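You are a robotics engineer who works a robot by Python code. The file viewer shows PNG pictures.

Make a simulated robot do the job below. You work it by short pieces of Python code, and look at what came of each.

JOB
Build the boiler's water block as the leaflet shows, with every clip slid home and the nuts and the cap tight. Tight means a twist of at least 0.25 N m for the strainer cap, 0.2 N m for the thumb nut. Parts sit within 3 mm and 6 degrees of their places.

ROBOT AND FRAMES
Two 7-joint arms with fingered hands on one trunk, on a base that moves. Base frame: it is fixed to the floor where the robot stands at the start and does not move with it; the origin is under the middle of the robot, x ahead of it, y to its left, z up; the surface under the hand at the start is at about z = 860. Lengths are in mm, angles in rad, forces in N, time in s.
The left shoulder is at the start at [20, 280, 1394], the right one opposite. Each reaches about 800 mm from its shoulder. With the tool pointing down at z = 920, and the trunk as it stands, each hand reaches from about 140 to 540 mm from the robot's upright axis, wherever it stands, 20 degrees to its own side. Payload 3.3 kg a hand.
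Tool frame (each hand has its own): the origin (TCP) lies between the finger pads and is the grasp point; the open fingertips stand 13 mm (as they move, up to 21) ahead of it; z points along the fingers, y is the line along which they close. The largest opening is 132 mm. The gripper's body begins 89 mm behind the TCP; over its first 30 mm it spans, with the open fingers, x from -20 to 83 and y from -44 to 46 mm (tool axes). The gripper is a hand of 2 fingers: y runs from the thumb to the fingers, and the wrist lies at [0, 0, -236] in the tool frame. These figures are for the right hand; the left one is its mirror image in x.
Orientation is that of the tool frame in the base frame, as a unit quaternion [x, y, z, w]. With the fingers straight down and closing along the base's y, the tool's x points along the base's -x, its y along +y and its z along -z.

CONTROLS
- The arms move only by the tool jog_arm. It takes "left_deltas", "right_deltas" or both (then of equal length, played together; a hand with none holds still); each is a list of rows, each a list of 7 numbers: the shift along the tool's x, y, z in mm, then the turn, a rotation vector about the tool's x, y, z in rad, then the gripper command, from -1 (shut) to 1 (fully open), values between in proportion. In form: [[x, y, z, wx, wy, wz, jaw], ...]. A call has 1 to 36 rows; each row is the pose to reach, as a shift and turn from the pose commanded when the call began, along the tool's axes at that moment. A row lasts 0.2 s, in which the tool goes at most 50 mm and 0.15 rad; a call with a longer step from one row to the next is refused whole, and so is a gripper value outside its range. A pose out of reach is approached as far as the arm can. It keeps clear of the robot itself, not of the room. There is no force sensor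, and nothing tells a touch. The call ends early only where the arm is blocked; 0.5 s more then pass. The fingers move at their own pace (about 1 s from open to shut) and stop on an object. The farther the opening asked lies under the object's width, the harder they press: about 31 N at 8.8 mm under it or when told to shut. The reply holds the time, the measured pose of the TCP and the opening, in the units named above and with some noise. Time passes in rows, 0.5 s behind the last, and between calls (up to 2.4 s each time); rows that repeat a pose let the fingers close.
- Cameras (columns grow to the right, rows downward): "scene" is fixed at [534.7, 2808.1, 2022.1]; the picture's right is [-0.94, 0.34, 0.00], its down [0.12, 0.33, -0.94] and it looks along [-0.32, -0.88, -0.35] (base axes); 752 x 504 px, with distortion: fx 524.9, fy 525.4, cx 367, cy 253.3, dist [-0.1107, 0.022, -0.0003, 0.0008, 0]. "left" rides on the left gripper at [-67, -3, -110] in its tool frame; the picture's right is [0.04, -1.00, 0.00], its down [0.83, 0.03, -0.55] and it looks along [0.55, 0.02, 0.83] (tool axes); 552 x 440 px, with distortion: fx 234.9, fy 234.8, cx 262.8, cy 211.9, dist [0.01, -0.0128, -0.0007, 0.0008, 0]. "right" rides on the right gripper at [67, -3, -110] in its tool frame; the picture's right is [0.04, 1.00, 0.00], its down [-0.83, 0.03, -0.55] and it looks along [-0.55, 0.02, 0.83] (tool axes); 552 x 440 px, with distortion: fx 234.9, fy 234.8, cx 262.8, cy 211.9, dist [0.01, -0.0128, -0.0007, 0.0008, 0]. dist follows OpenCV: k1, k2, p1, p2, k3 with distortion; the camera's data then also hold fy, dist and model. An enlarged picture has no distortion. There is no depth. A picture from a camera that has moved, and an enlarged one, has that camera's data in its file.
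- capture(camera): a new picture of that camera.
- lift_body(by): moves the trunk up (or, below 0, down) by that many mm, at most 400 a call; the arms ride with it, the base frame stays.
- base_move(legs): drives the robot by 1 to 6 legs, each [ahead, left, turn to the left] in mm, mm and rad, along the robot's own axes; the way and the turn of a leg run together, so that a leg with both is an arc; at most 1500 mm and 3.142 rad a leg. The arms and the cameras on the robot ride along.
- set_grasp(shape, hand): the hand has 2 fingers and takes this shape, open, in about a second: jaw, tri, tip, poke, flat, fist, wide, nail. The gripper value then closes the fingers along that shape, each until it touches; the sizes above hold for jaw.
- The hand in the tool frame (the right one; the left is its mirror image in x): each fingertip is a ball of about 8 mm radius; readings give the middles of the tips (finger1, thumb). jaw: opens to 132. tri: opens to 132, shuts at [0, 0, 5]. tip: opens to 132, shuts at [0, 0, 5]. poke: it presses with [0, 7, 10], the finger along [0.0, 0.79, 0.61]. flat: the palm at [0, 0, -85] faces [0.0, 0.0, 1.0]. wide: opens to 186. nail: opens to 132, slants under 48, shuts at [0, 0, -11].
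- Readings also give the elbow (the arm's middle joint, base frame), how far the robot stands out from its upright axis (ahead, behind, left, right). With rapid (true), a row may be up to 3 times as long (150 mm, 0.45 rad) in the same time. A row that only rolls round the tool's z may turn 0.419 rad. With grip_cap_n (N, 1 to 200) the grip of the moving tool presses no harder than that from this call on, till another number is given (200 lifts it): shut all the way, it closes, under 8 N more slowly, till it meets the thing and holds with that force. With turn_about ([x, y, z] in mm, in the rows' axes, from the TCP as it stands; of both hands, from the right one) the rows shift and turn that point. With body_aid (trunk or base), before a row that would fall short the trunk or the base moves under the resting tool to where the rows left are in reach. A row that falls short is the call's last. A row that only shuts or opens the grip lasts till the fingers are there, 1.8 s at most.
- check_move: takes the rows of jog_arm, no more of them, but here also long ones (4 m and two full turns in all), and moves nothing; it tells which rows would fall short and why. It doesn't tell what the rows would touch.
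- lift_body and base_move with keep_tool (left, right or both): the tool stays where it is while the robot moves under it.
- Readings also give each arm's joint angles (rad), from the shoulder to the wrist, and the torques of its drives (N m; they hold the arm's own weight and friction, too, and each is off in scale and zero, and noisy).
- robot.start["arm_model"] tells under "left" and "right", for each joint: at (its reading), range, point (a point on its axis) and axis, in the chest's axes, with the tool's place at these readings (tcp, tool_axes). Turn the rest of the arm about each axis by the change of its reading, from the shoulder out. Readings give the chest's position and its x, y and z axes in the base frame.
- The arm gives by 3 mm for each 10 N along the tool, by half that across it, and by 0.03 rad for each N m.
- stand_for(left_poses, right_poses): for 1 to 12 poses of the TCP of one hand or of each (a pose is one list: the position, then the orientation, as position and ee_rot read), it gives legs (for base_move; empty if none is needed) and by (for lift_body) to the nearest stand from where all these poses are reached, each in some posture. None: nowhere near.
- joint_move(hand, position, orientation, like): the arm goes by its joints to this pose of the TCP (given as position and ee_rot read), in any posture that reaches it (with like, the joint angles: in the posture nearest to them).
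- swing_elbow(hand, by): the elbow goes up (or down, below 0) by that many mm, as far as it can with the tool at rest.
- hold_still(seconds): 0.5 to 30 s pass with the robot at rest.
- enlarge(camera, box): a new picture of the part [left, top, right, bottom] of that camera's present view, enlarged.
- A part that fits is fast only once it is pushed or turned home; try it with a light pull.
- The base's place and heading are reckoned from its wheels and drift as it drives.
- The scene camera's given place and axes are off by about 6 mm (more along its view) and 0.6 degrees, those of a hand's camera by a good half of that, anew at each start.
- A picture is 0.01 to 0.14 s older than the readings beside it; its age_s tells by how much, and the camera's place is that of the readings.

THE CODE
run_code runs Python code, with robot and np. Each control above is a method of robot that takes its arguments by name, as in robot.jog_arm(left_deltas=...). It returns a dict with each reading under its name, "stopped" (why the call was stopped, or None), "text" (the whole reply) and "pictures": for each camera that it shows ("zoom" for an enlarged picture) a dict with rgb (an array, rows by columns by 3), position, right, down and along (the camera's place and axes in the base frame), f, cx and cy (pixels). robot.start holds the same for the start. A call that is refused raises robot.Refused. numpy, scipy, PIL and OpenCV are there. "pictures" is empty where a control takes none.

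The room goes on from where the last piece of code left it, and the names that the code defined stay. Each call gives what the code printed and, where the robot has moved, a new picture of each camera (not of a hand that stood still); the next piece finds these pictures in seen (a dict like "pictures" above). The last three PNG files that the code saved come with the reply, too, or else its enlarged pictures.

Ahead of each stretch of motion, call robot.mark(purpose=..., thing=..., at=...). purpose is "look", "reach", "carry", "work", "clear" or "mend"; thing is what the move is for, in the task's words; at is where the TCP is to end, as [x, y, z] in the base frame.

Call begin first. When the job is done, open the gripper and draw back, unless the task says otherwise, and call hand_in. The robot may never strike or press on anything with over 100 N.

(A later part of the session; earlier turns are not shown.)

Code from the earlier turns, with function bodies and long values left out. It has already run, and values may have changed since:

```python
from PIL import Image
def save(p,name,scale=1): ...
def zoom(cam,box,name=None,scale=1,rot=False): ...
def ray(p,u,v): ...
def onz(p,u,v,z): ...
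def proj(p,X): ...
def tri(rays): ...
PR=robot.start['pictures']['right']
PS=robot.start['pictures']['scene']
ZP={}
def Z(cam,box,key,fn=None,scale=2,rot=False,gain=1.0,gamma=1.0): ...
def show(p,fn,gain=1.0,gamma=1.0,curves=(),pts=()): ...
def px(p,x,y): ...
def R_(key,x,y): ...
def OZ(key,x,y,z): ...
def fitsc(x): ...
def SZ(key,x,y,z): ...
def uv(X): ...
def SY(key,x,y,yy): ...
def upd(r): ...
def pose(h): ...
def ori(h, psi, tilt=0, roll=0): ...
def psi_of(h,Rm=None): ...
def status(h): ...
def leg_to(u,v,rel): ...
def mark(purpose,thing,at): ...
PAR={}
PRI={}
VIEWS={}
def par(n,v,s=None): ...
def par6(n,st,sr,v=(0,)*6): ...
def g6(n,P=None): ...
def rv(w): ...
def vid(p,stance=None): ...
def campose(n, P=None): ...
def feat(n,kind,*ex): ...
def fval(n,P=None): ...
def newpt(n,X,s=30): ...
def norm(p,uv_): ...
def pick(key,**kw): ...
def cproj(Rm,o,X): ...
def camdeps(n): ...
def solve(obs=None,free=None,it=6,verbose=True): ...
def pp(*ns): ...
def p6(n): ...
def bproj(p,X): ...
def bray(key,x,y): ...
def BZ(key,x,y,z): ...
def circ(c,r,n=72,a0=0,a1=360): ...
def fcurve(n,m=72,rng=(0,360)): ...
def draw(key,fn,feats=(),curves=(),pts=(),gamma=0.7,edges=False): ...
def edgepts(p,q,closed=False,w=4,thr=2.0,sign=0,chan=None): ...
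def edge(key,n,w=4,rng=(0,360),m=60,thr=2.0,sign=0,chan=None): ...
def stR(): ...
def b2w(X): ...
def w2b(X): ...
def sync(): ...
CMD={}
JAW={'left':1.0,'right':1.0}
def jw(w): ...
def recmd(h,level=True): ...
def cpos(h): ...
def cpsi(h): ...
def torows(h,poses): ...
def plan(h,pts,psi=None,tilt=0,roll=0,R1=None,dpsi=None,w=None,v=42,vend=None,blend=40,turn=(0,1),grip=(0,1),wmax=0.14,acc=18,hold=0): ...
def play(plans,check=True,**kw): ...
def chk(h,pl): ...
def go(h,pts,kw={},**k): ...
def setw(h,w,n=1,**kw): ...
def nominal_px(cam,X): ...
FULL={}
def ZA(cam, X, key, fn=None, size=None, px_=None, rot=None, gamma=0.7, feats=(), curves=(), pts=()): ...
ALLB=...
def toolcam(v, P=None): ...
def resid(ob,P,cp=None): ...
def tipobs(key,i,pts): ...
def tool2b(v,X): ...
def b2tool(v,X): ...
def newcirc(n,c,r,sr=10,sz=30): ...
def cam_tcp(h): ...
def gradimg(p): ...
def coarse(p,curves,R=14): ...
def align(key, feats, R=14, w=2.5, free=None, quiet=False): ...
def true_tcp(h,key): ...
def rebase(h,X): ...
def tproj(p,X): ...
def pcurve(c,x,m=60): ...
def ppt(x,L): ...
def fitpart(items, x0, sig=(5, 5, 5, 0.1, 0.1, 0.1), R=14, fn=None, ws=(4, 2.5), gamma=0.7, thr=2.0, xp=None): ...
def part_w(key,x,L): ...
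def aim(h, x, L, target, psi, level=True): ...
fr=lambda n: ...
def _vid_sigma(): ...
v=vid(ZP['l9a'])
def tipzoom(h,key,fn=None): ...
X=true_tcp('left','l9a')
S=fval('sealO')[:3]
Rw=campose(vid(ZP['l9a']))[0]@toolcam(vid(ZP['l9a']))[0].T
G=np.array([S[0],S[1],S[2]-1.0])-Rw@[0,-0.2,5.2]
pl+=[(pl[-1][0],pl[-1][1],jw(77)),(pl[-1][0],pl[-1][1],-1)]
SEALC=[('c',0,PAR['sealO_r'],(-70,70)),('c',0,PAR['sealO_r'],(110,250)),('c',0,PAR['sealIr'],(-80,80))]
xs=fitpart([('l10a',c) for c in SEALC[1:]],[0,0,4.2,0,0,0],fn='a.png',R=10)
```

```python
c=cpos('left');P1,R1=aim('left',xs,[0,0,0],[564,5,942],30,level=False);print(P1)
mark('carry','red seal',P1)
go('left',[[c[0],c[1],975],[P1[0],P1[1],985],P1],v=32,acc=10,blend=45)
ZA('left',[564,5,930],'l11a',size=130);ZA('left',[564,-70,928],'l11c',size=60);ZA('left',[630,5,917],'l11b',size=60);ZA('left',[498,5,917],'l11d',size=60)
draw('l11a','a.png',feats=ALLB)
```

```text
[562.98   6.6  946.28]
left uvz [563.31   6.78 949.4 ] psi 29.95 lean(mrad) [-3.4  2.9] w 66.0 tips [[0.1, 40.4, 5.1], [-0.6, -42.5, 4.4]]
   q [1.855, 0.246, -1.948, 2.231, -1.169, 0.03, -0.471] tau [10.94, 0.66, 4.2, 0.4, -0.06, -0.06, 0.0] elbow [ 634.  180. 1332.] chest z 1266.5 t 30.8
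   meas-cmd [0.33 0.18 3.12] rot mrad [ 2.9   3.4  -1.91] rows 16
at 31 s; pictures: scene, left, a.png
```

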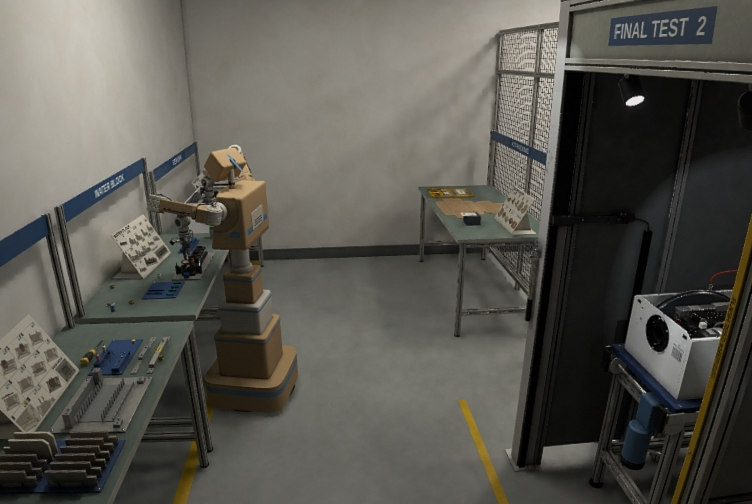

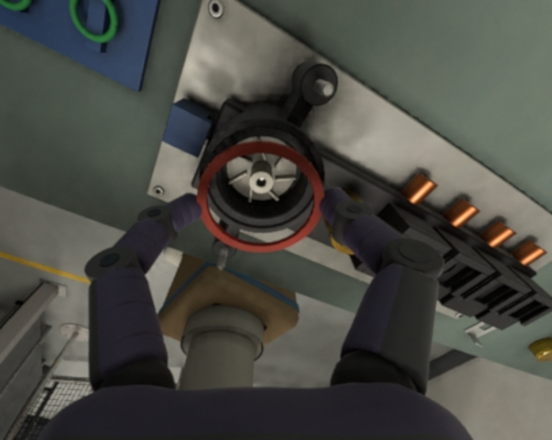

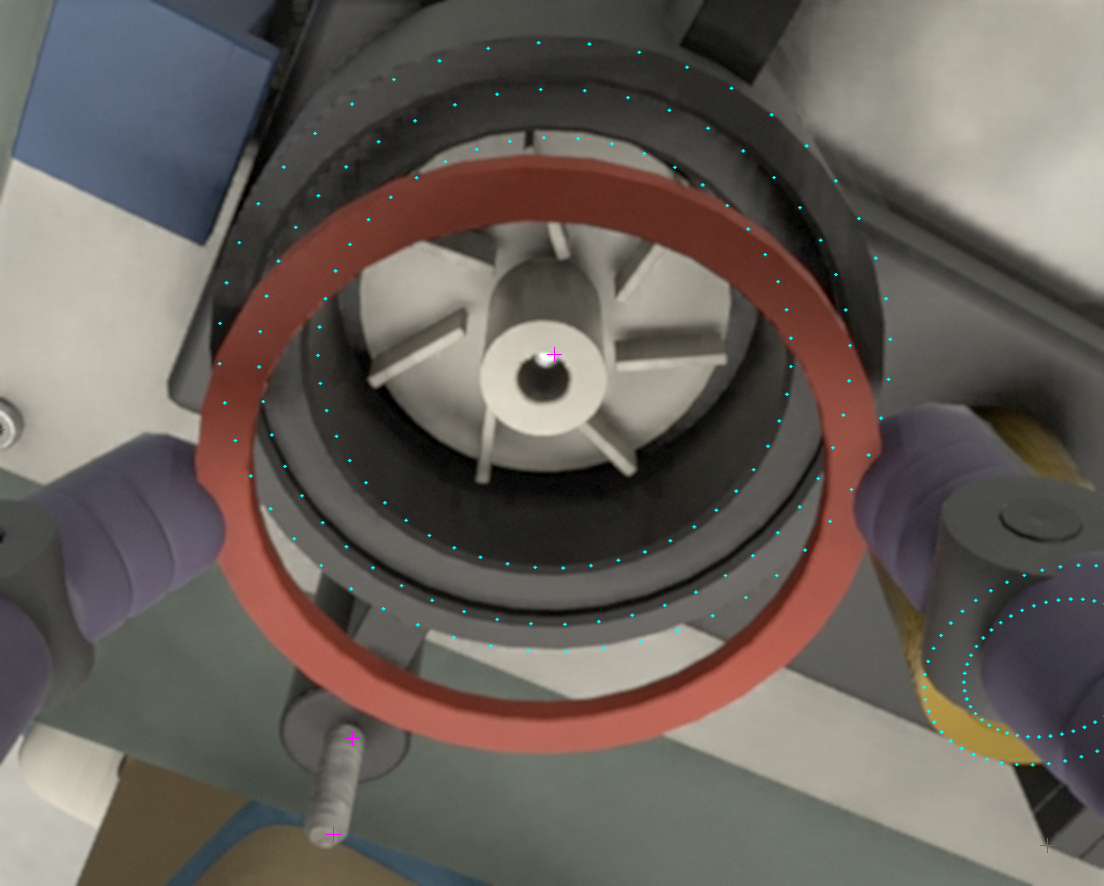

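```python
ZA('left',[564,75,867],'l11e',size=230)
align('l11b',['pcB'],R=14,quiet=True);align('l11d',[('pcF',(100,260))],R=6,quiet=True);align('l11a',[('hoO',(-30,90))],R=2)
edge('l11a','hoB',w=4,rng=(-5,65))
newcirc('hub2',[564,5,914],PAR['hubR'],0.03);align('l11a',['hub2'],R=0,w=4,free=lambda n:n.startswith('hub2'));print(fval('hub2'))
draw('l11e','b.png',feats=ALLB)
xs=fitpart([('l11a',c) for c in SEALC[1:]],xs,fn='a.png',R=5)
true_tcp('left','l11a');part_w('l11a',xs,[0,0,0])
for a in[(540,78),(545,619),(545,608),(545,574),(545,566)]:
    print(a,[(z,round(np.linalg.norm(BZ('l11a',*a,z)[:2]-[564,5]),2)) for z in(PAR['hoZ'],PAR['hoZ']-2,PAR['hoZ']-3,PAR['hoZ']-4)])
pp('hoZ','reZ','boR')
```

```text
obs 3 median rms 1.27 worst [('l11a', 'hoO', 0.8), ('l11b', 'pcB', 0.6), ('l11d', 'pcF', 0.3)]
v14 [-0.56 -1.18 -0.7 ] mrad [ 1.12  3.34 -1.15] +- [0.04 0.07 0.08 1.86 1.25 0.41]
obs 5 median rms 1.27 worst [('l11a', 'hoB', 0.9), ('l11a', 'hoO', 0.8), ('l11b', 'pcB', 0.7), ('l11a', 'hub2', 0.4), ('l11d', 'pcF', 0.3)]
v14 [-0.58 -1.18 -0.68] mrad [ 1.2   2.98 -1.06] +- [0.04 0.07 0.08 1.85 1.18 0.39]
[563.89   5.42 914.69   8.02]
part in tool [-0.08 -1.78  4.19] deg [-0.1   0.2  -0.29] med res 0.23 [60, 56]
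left true tcp [562.9    6.97 947.93]  -cmd [-0.09  0.37  1.65]  reading-true [ 0.41 -0.19  1.47] rot-cmd mrad [ 3.54  6.97 -3.72]
point [563.81   5.48 943.72] axis lean deg (u,v) [ 0.65 -0.19] x-dir 30.13
(540, 78) [(np.float64(916.5566054956145), np.float64(37.43)), (np.float64(914.5566054956145), np.float64(36.95)), (np.float64(913.5566054956145), np.float64(36.71)), (np.float64(912.5566054956145), np.float64(36.46))]
(545, 619) [(np.float64(916.5566054956145), np.float64(36.56)), (np.float64(914.5566054956145), np.float64(38.09)), (np.float64(913.5566054956145), np.float64(38.85)), (np.float64(912.5566054956145), np.float64(39.62))]
(545, 608) [(np.float64(916.5566054956145), np.float64(34.61)), (np.float64(914.5566054956145), np.float64(36.12)), (np.float64(913.5566054956145), np.float64(36.87)), (np.float64(912.5566054956145), np.float64(37.62))]
(545, 574) [(np.float64(916.5566054956145), np.float64(28.76)), (np.float64(914.5566054956145), np.float64(30.18)), (np.float64(913.5566054956145), np.float64(30.89)), (np.float64(912.5566054956145), np.float64(31.6))]
(545, 566) [(np.float64(916.5566054956145), np.float64(27.41)), (np.float64(914.5566054956145), np.float64(28.81)), (np.float64(913.5566054956145), np.float64(29.51)), (np.float64(912.5566054956145), np.float64(30.21))]
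hoZ=916.56(0.78)  reZ=911.96(0.78)  boR=30.43(0.06)
at 31 s; pictures: b.png, a.png
```

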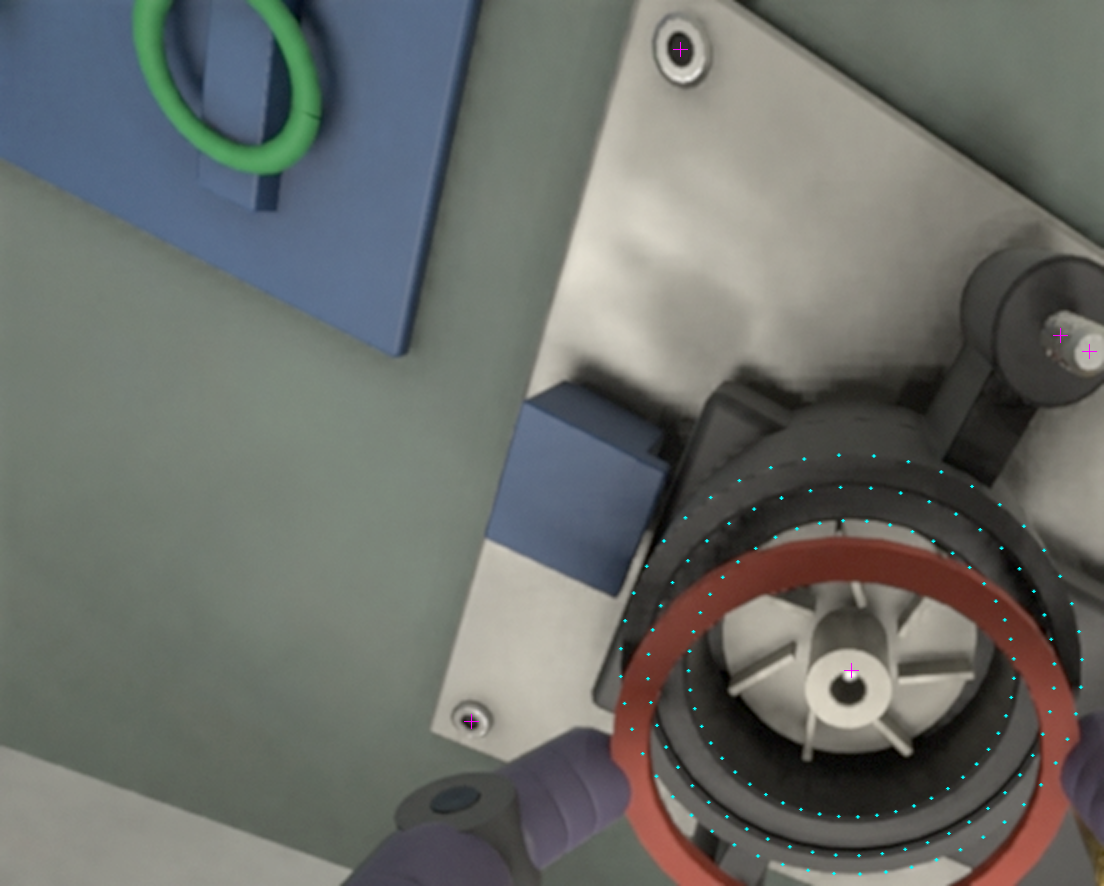

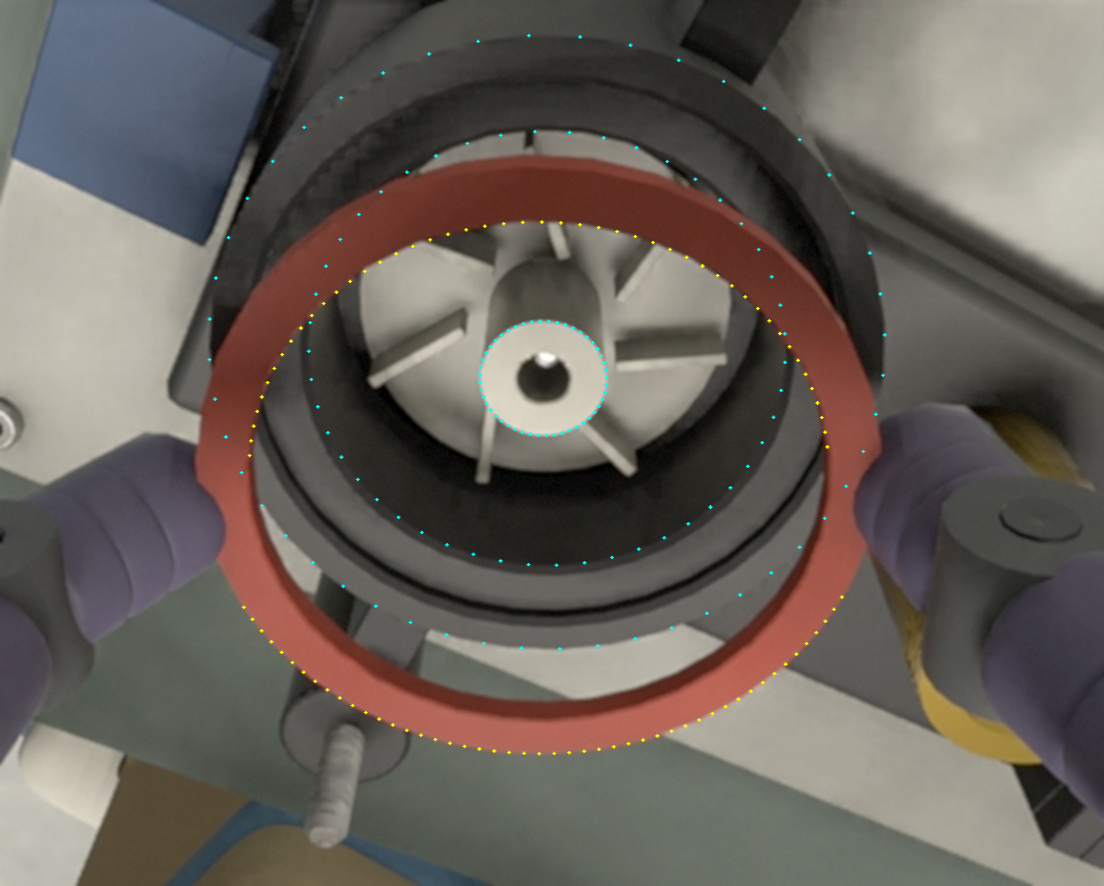

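```python
X=true_tcp('left','l11a');rebase('left',X)
T=X+[0.19+0.1,-0.48-0.1,0];T[2]=930.2
mark('carry','red seal',T)
pl=plan('left',[T],v=7,acc=4);pl+=[(pl[-1][0],pl[-1][1],jw(69.8))]
play({'left':pl})
def loc12(k):
    ZA('left',[564,5,920],k+'a',size=125);ZA('left',[630,5,917],k+'b',size=60);ZA('left',[498,5,917],k+'d',size=60)
    align(k+'b',['pcB'],R=22,quiet=True);align(k+'d',['pcF'],R=8,quiet=True);align(k+'a',[('hoO',(-30,90)),'hub2'],R=2)
loc12('l12')
xs=fitpart([('l12a',c) for c in SEALC[1:]],xs,fn='a.png',R=8)
true_tcp('left','l12a');part_w('l12a',xs,[0,0,0])
```

```text
left true tcp [562.9    6.97 947.93]  -cmd [-0.09  0.37  1.65]  reading-true [ 0.41 -0.19  1.47] rot-cmd mrad [ 3.54  6.97 -3.72]
left uvz [561.57   6.28 930.3 ] psi 29.95 lean(mrad) [-2.62  1.06] w 69.0 tips [[0.1, 43.0, 4.6], [-0.6, -42.5, 4.4]]
   q [1.803, 0.232, -1.977, 2.204, -1.159, -0.03, -0.489] tau [9.57, 0.45, 3.33, 0.38, 0.06, -0.28, 0.05] elbow [ 636.  173. 1316.] chest z 1266.5 t 32.4
   meas-cmd [-1.62 -0.11  0.1 ] rot mrad [ 1.06  2.62 -1.91] rows 6
obs 4 median rms 1.44 worst [('l12d', 'pcF', 1.1), ('l12a', 'hoO', 1.0), ('l12b', 'pcB', 0.6), ('l12a', 'hub2', 0.5)]
v15 [ 0.53 -0.26  0.05] mrad [ 1.29  2.74 -2.45] +- [0.03 0.04 0.06 1.81 1.09 0.39]
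part in tool [-0.03 -0.62  4.32] deg [ 0.22  0.69 -0.11] med res 0.31 [59, 58]
left true tcp [562.03   6.27 929.65]  -cmd [-1.15 -0.12 -0.55]  reading-true [-0.47  0.02  0.65] rot-cmd mrad [ 1.49  5.55 -3.86]
point [562.34   5.75 925.33] axis lean deg (u,v) [0.83 0.45] x-dir 29.95
at 32 s; pictures: scene, left, a.png
```

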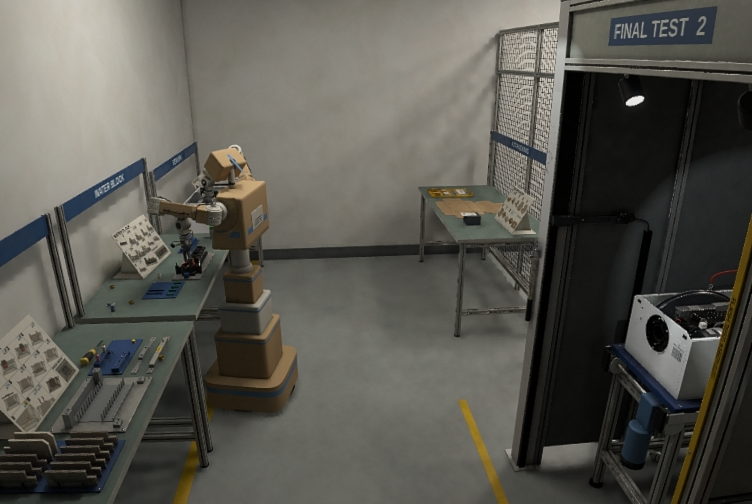

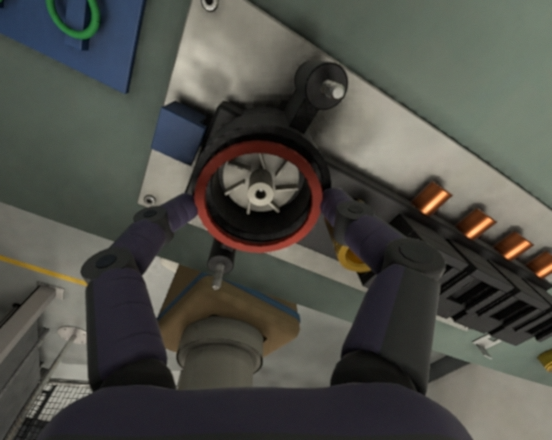

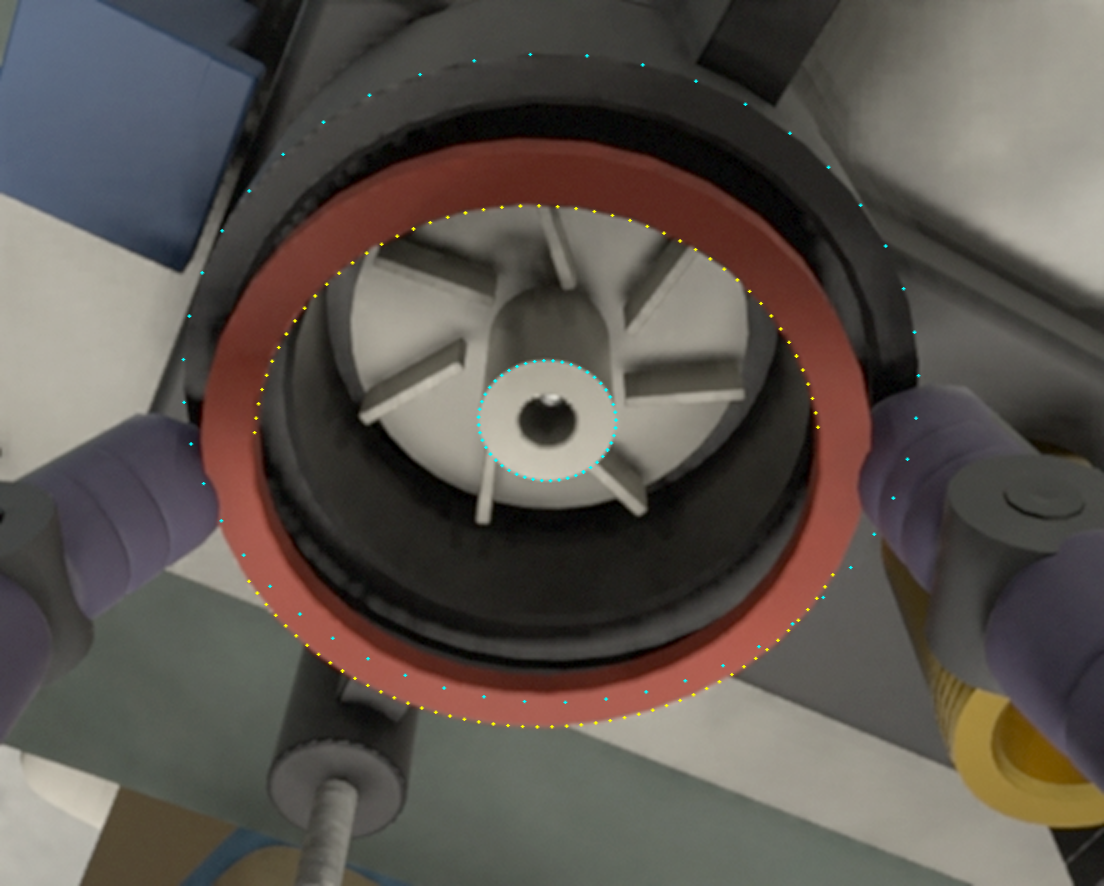

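```python
def nudge(h,d,n=1,w=None,**kw):
    p0,R0=CMD[h];p1=b2w(cpos(h)+np.array(d,float));g=JAW[h] if w is None else jw(w)
    return play({h:[(p0+(p1-p0)*(i+1)/n,R0,g) for i in range(n)]},**kw)
nudge('left',[1.6,-0.72,0.2],2)
loc12('l13')
xs=fitpart([('l13a',c) for c in SEALC[1:]],xs,fn='a.png',R=8)
true_tcp('left','l13a');part_w('l13a',xs,[0,0,0])
```

```text
left uvz [564.88   5.98 930.4 ] psi 29.96 lean(mrad) [-3.4   2.91] w 72.8 tips [[0.1, 43.0, 4.6], [-0.6, -46.2, 4.6]]
   q [1.803, 0.232, -1.977, 2.197, -1.159, -0.024, -0.496] tau [10.36, -0.19, 3.89, -0.43, -0.18, -0.14, 0.01] elbow [ 636.  173. 1316.] chest z 1266.5 t 33.3
   meas-cmd [ 0.09  0.31 -0.  ] rot mrad [ 2.9   3.41 -1.67] rows 2
obs 4 median rms 1.21 worst [('l13d', 'pcF', 1.2), ('l13a', 'hoO', 0.8), ('l13a', 'hub2', 0.6), ('l13b', 'pcB', 0.5)]
v16 [ 0.06 -0.49 -1.03] mrad [ 0.91  2.09 -1.06] +- [0.02 0.04 0.06 1.81 1.09 0.38]
part in tool [-2.43 -2.21  0.77] deg [-1.27 -5.73 -0.28] med res 0.22 [48, 17]
left true tcp [563.4    5.78 929.47]  -cmd [-1.39  0.11 -0.93]  reading-true [1.48 0.2  0.93] rot-cmd mrad [ 1.05  6.12 -3.5 ]
point [566.6    5.07 928.68] axis lean deg (u,v) [-3.94 -4.02] x-dir 30.05
at 33 s; pictures: scene, left, a.png
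```

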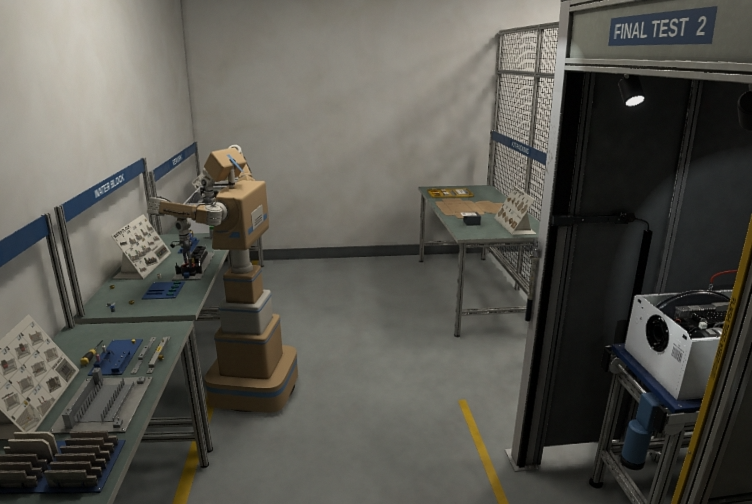

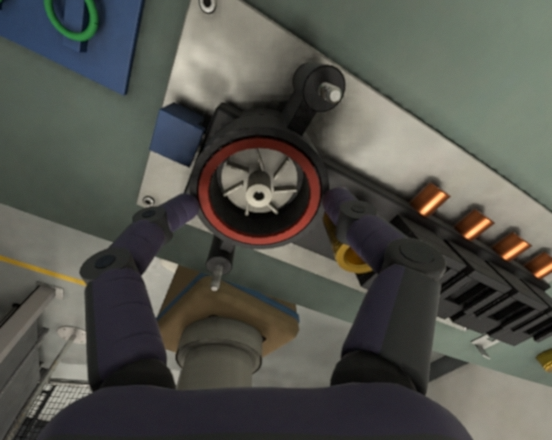

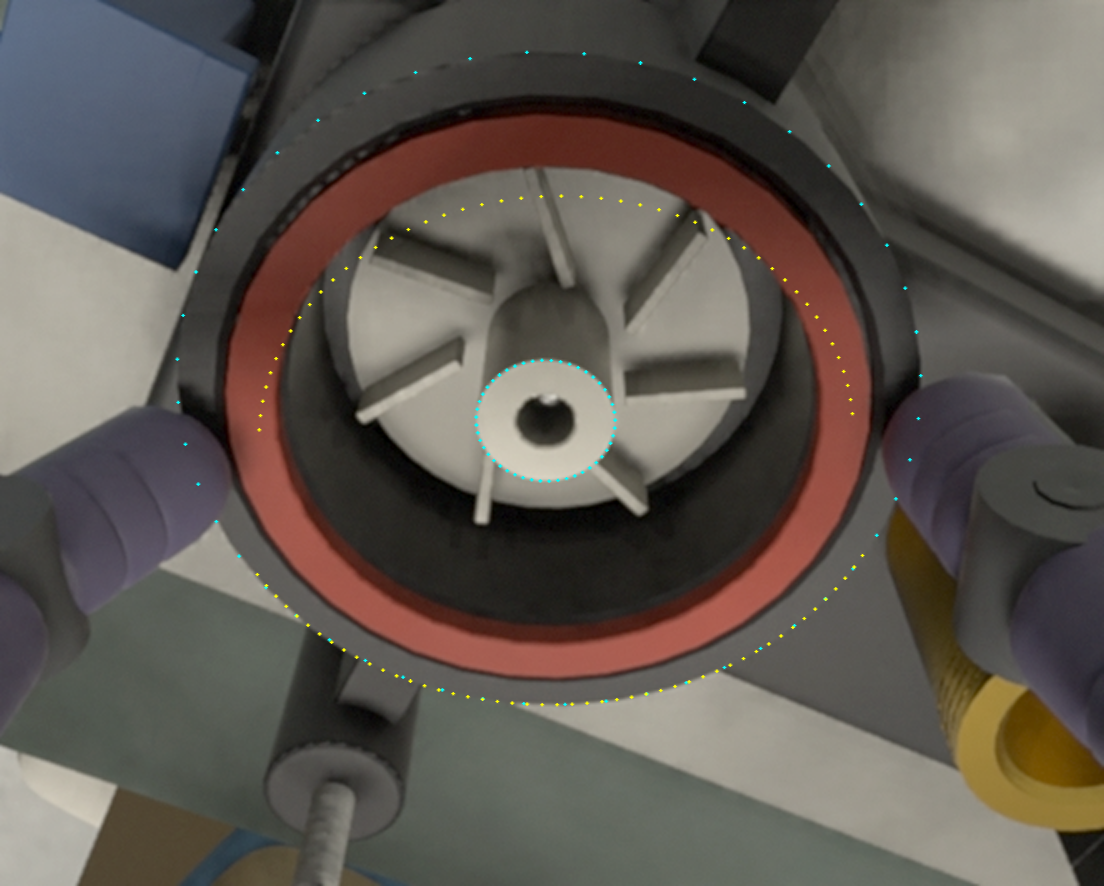

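```python
v=vid(ZP['l13a']);x0=np.r_[b2tool(v,[564,5,916.5])[0],0,0,0]
xs2=fitpart([('l13a',('c',0,PAR['sealO_r'],(-150,150))),('l13a',('c',0,PAR['sealO_r'],(110,250))),('l13a',('c',0,PAR['sealIr'],(-80,80)))][1:],x0,fn='a.png',R=4)
part_w('l13a',xs2,[0,0,0]);pp('hoZ')
ZA('scene',[564,5,930],'s13a','b.png',size=200)
ZA('right',[545,-650,880],'r13a','c.png',size=260,feats=['mhB','mhF','mtop'])
```

```text
part in tool [-0.05 -1.   12.52] deg [0.15 0.07 0.05] med res 0.14 [60, 56]
point [563.85   4.95 916.94] axis lean deg (u,v) [0.37 0.11] x-dir 29.81
hoZ=916.56(0.78)
at 33 s; pictures: a.png, b.png, c.png
```

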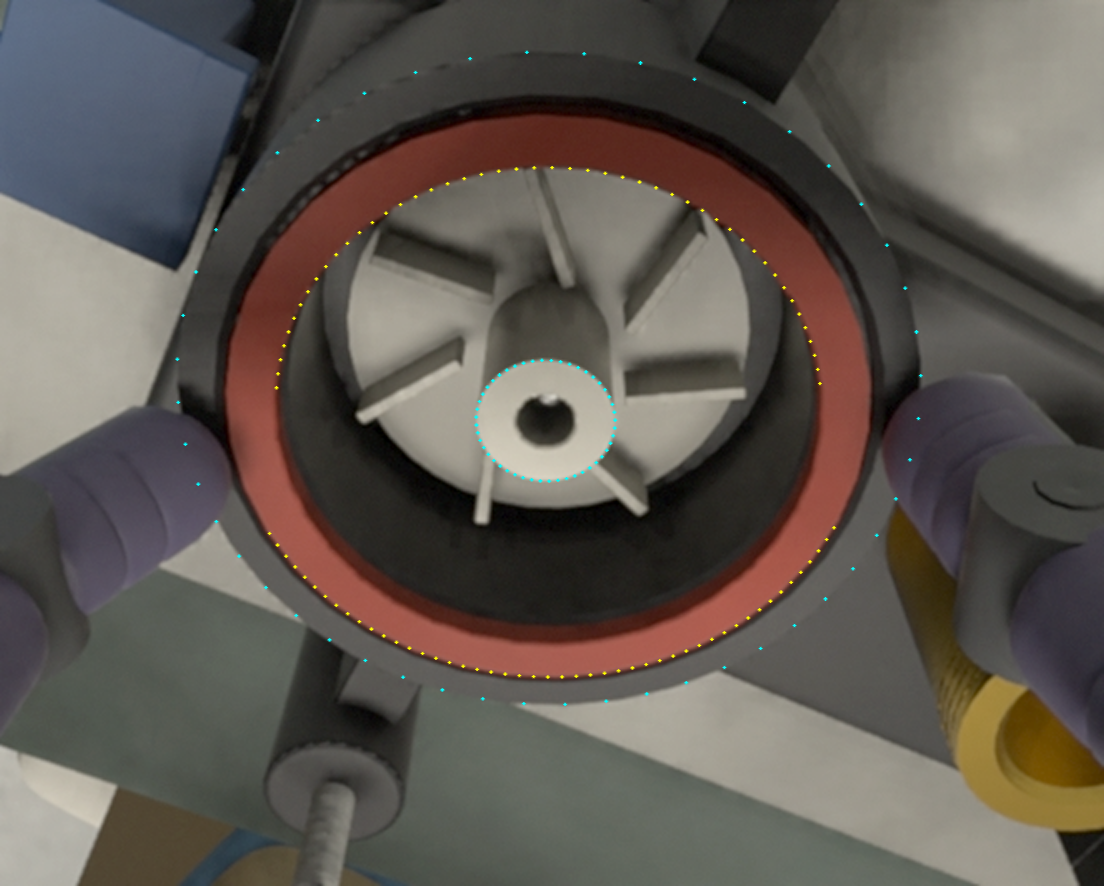

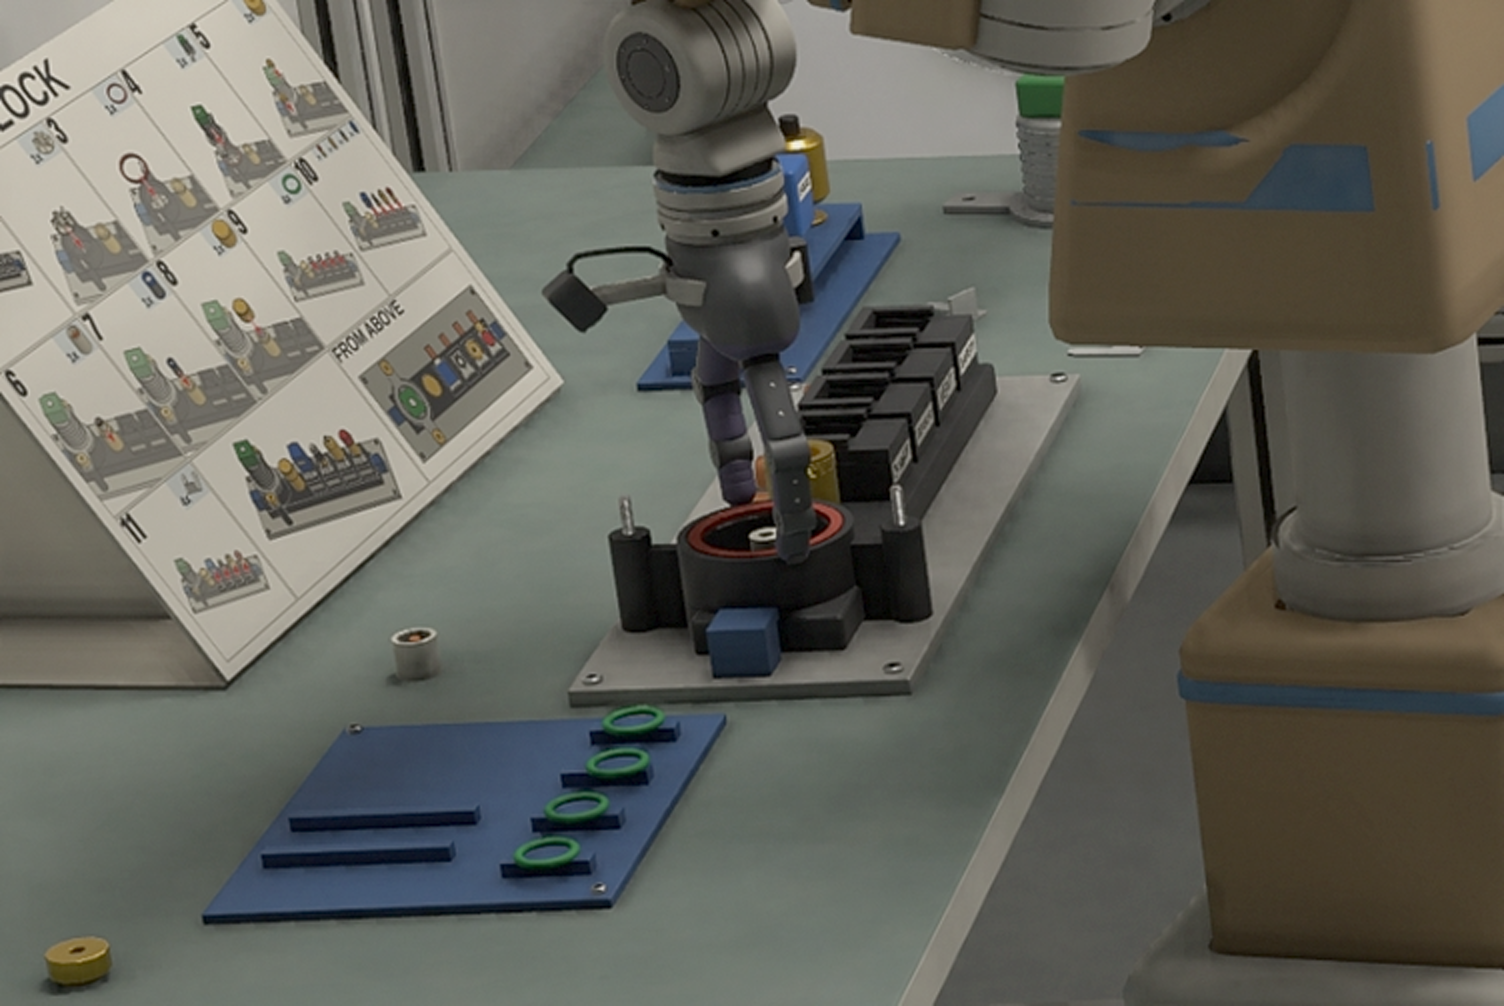

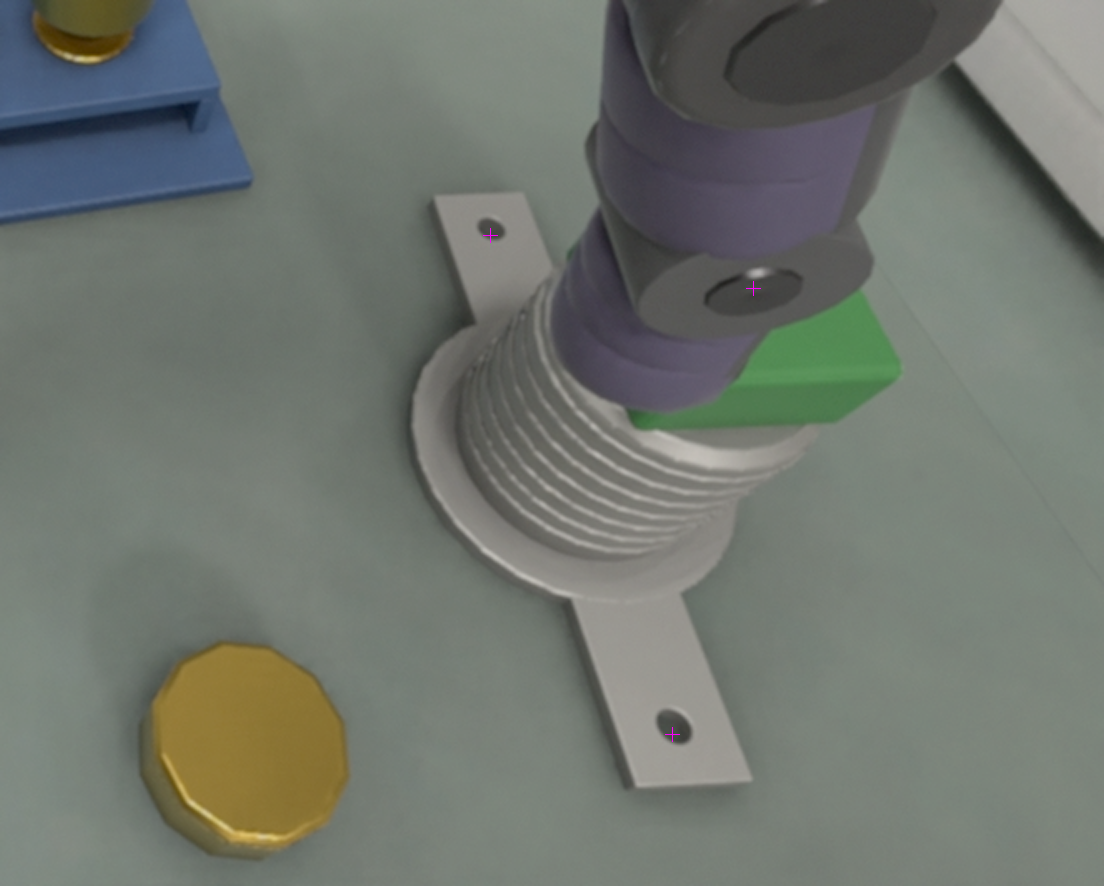

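```python
X=true_tcp('left','l13a');rebase('left',X)
print('nut2',BZ('s13a',78,949,870),BZ('s9a',498,711,870),'nut1 chk',BZ('s9a',265,537,870),fval('nut1'))
N2=BZ('s9a',498,711,fval('nut1')[2]);print(N2)
A,B,M=fval('mhF'),fval('mhB'),fval('mtop');ang=np.degrees(np.arctan2(B[1]-A[1],B[0]-A[0]));print(A,B,M,ang)
print('boiler',BZ('r13a',1000,110,1000),BZ('r13a',1000,110,900))
Cm=(A+B)/2
pL=plan('left',[[X[0],X[1],1000],[N2[0],N2[1],985],[N2[0],N2[1],915]],psi=45,w=46,blend=45,turn=(0.2,0.85),grip=(0.2,0.8))
pR=plan('right',[[Cm[0],Cm[1]+20,1030],[Cm[0],Cm[1],975]],psi=270+ang,w=62,blend=45,turn=(0,0.9))
chk('left',pL);chk('right',pR)
```

```text
left true tcp [563.4    5.78 929.47]  -cmd [-1.39  0.11 -0.93]  reading-true [1.48 0.2  0.93] rot-cmd mrad [ 1.05  6.12 -3.5 ]
nut2 [780.94 365.08 870.  ] [780.87 366.23 870.  ] nut1 chk [958.22 160.39 870.  ] [958.   160.39 870.25]
[780.65 366.77 870.25]
[ 480.45 -656.06  863.42] [ 611.14 -672.85  863.56] [ 546.22 -664.78  945.77] -7.321199853766988
boiler [ 546.29 -676.28 1000.  ] [ 604.95 -796.57  900.  ]
every row is in reach
left fingertips at the last pose, as now bent (base frame): [[835.0, 182.0, 910.0], [878.0, 104.0, 910.0]]
every row is in reach
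right fingertips at the last pose, as now bent (base frame): [[277.0, -752.0, 971.0], [413.0, -811.0, 971.0]]
at 33 s; pictures: scene
```

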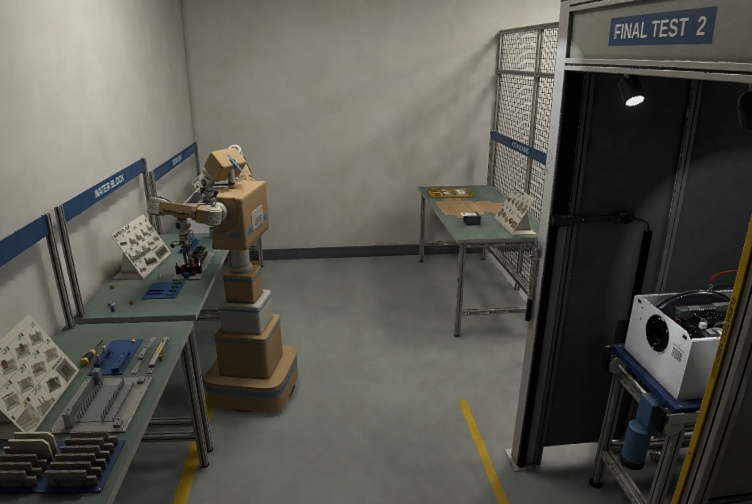

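```python
p1=dict(ZP['r1a']);p1.update(f=234.9,fy=234.8,cx=262.8,cy=211.9,dist=PR['dist'],scale=1,rot=False,rgb=PR['rgb']);ZP['r1full']=p1
p0=dict(PS);p0.update(cam='scene',scale=1,rot=False);ZP['s0full']=p0
print('boiler flue',tri([bray('r1full',24,227),bray('s0full',208,214)]))
mark('reach','pump head',[Cm[0],Cm[1],975])
play({'left':pL,'right':pR})
ZA('right',[Cm[0],Cm[1],900],'r14a','a.png',size=220,feats=['mhB','mhF','mtop'])
ZA('left',N2,'l14a','b.png',size=120,pts=[N2])
```

```text
boiler flue (array([ 640.34, -969.37,  941.93]), [3.2358140875216557, 3.235814087521769])
left uvz [781.72 365.02 915.37] psi 44.76 lean(mrad) [-3.75  2.44] w 45.8 tips [[-0.2, 31.2, 6.0], [0.6, -31.7, 6.0]]
   q [1.778, 0.935, -2.222, 1.098, -1.175, 0.321, -1.962] tau [11.65, -2.67, 3.82, -1.27, -0.03, 0.04, -0.02] elbow [ 579.  370. 1288.] chest z 1263.9 t 37.5
   meas-cmd [ 1.07 -1.74  0.37] rot mrad [ 2.43  3.75 -4.19] rows 15
right uvz [ 545.77 -664.86  976.73] psi 262.52 lean(mrad) [-4.54  3.92] w 62.6 tips [[0.0, 38.9, 4.8], [-0.2, -39.4, 4.8]]
   q [-0.831, 2.403, 0.112, 1.499, -0.681, 0.574, -1.016] tau [11.9, 6.05, 1.39, -2.97, -0.18, 0.12, -0.03] elbow [ 370. -583. 1390.] chest z 1263.9 t 37.5
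   meas-cmd [-0.03 -0.4   1.73] rot mrad [ 3.91  4.55 -2.72] rows 15
at 37 s; pictures: scene, right, left, a.png, b.png
```

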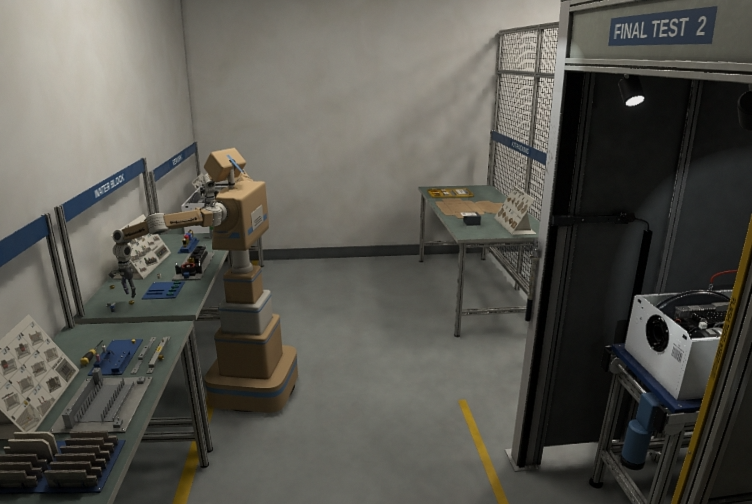

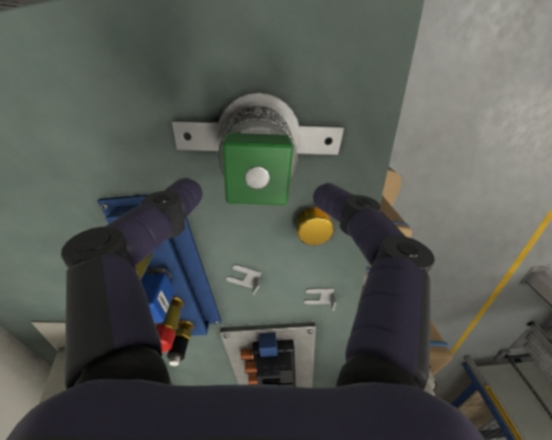

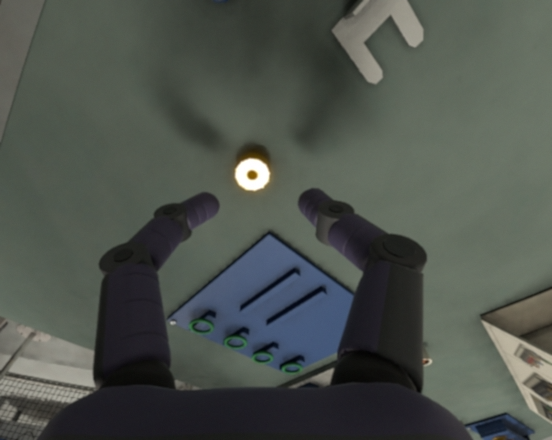

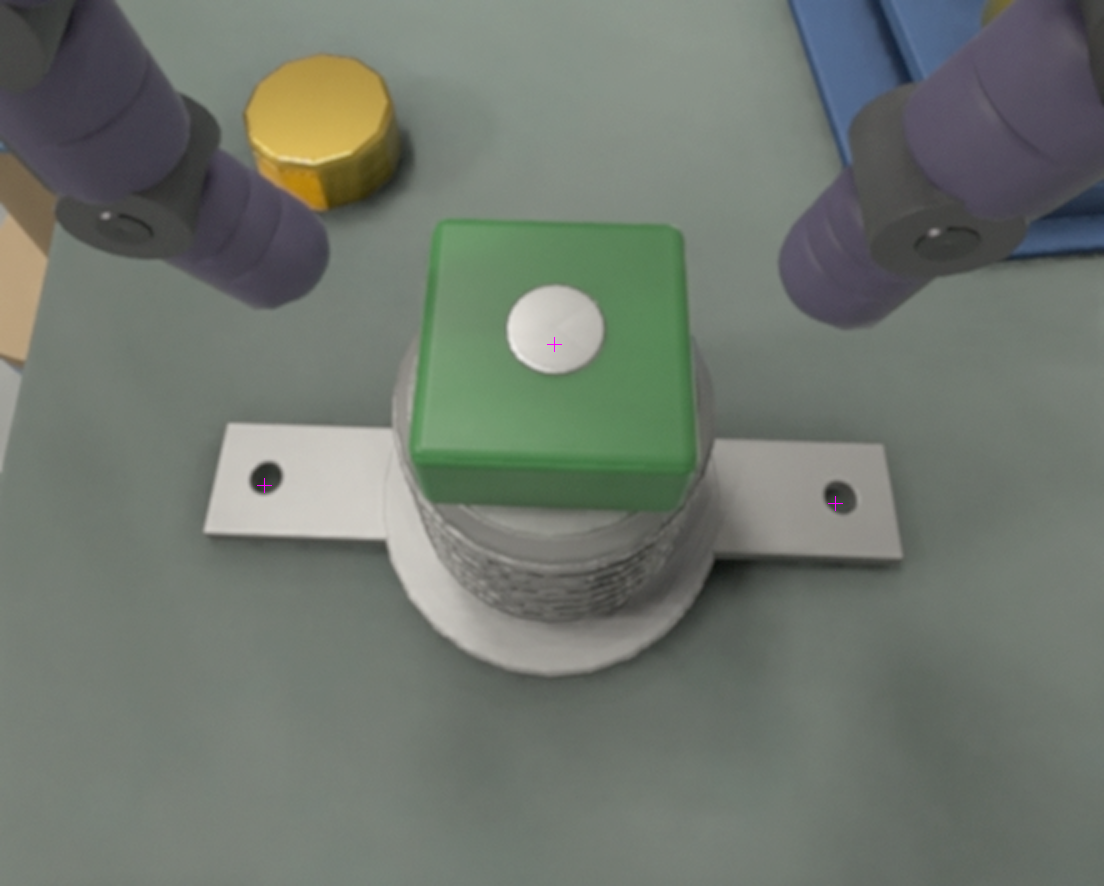

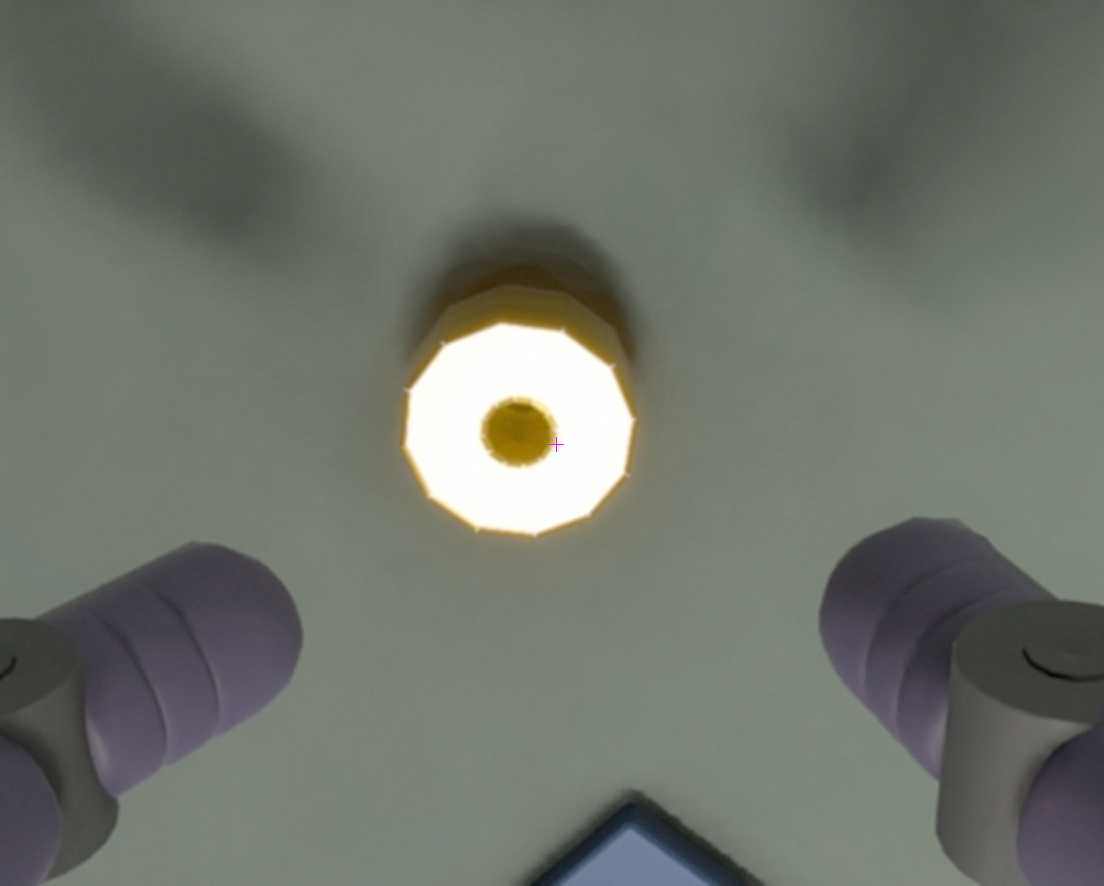

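```python
pick('r14a',mhF=(266,478),mhB=(840,497),mtop=(556,328))
ZA('right',[564,-330,890],'r14b','a.png',size=230,feats=ALLB+['rackscr','sensor'],rot=False)
tipzoom('right','r14t','b.png')
ZA('right',[600,-470,880],'r14c','c.png',size=330,feats=ALLB+['rackscr','sensor'],rot=False)
ZA('right',[486,-550,875],'r14d',size=90,rot=False);ZA('right',[470,-419,862],'r14e',size=90,rot=False);ZA('right',[577,-473,862],'r14f',size=90,rot=False)
ZA('right',[Cm[0],Cm[1],940],'r14g',size=80,rot=False);ZA('right',A,'r14h',size=60,rot=False);ZA('right',B,'r14i',size=60,rot=False);
```

```text
at 37 s; pictures: t.png, b.png, c.png
```

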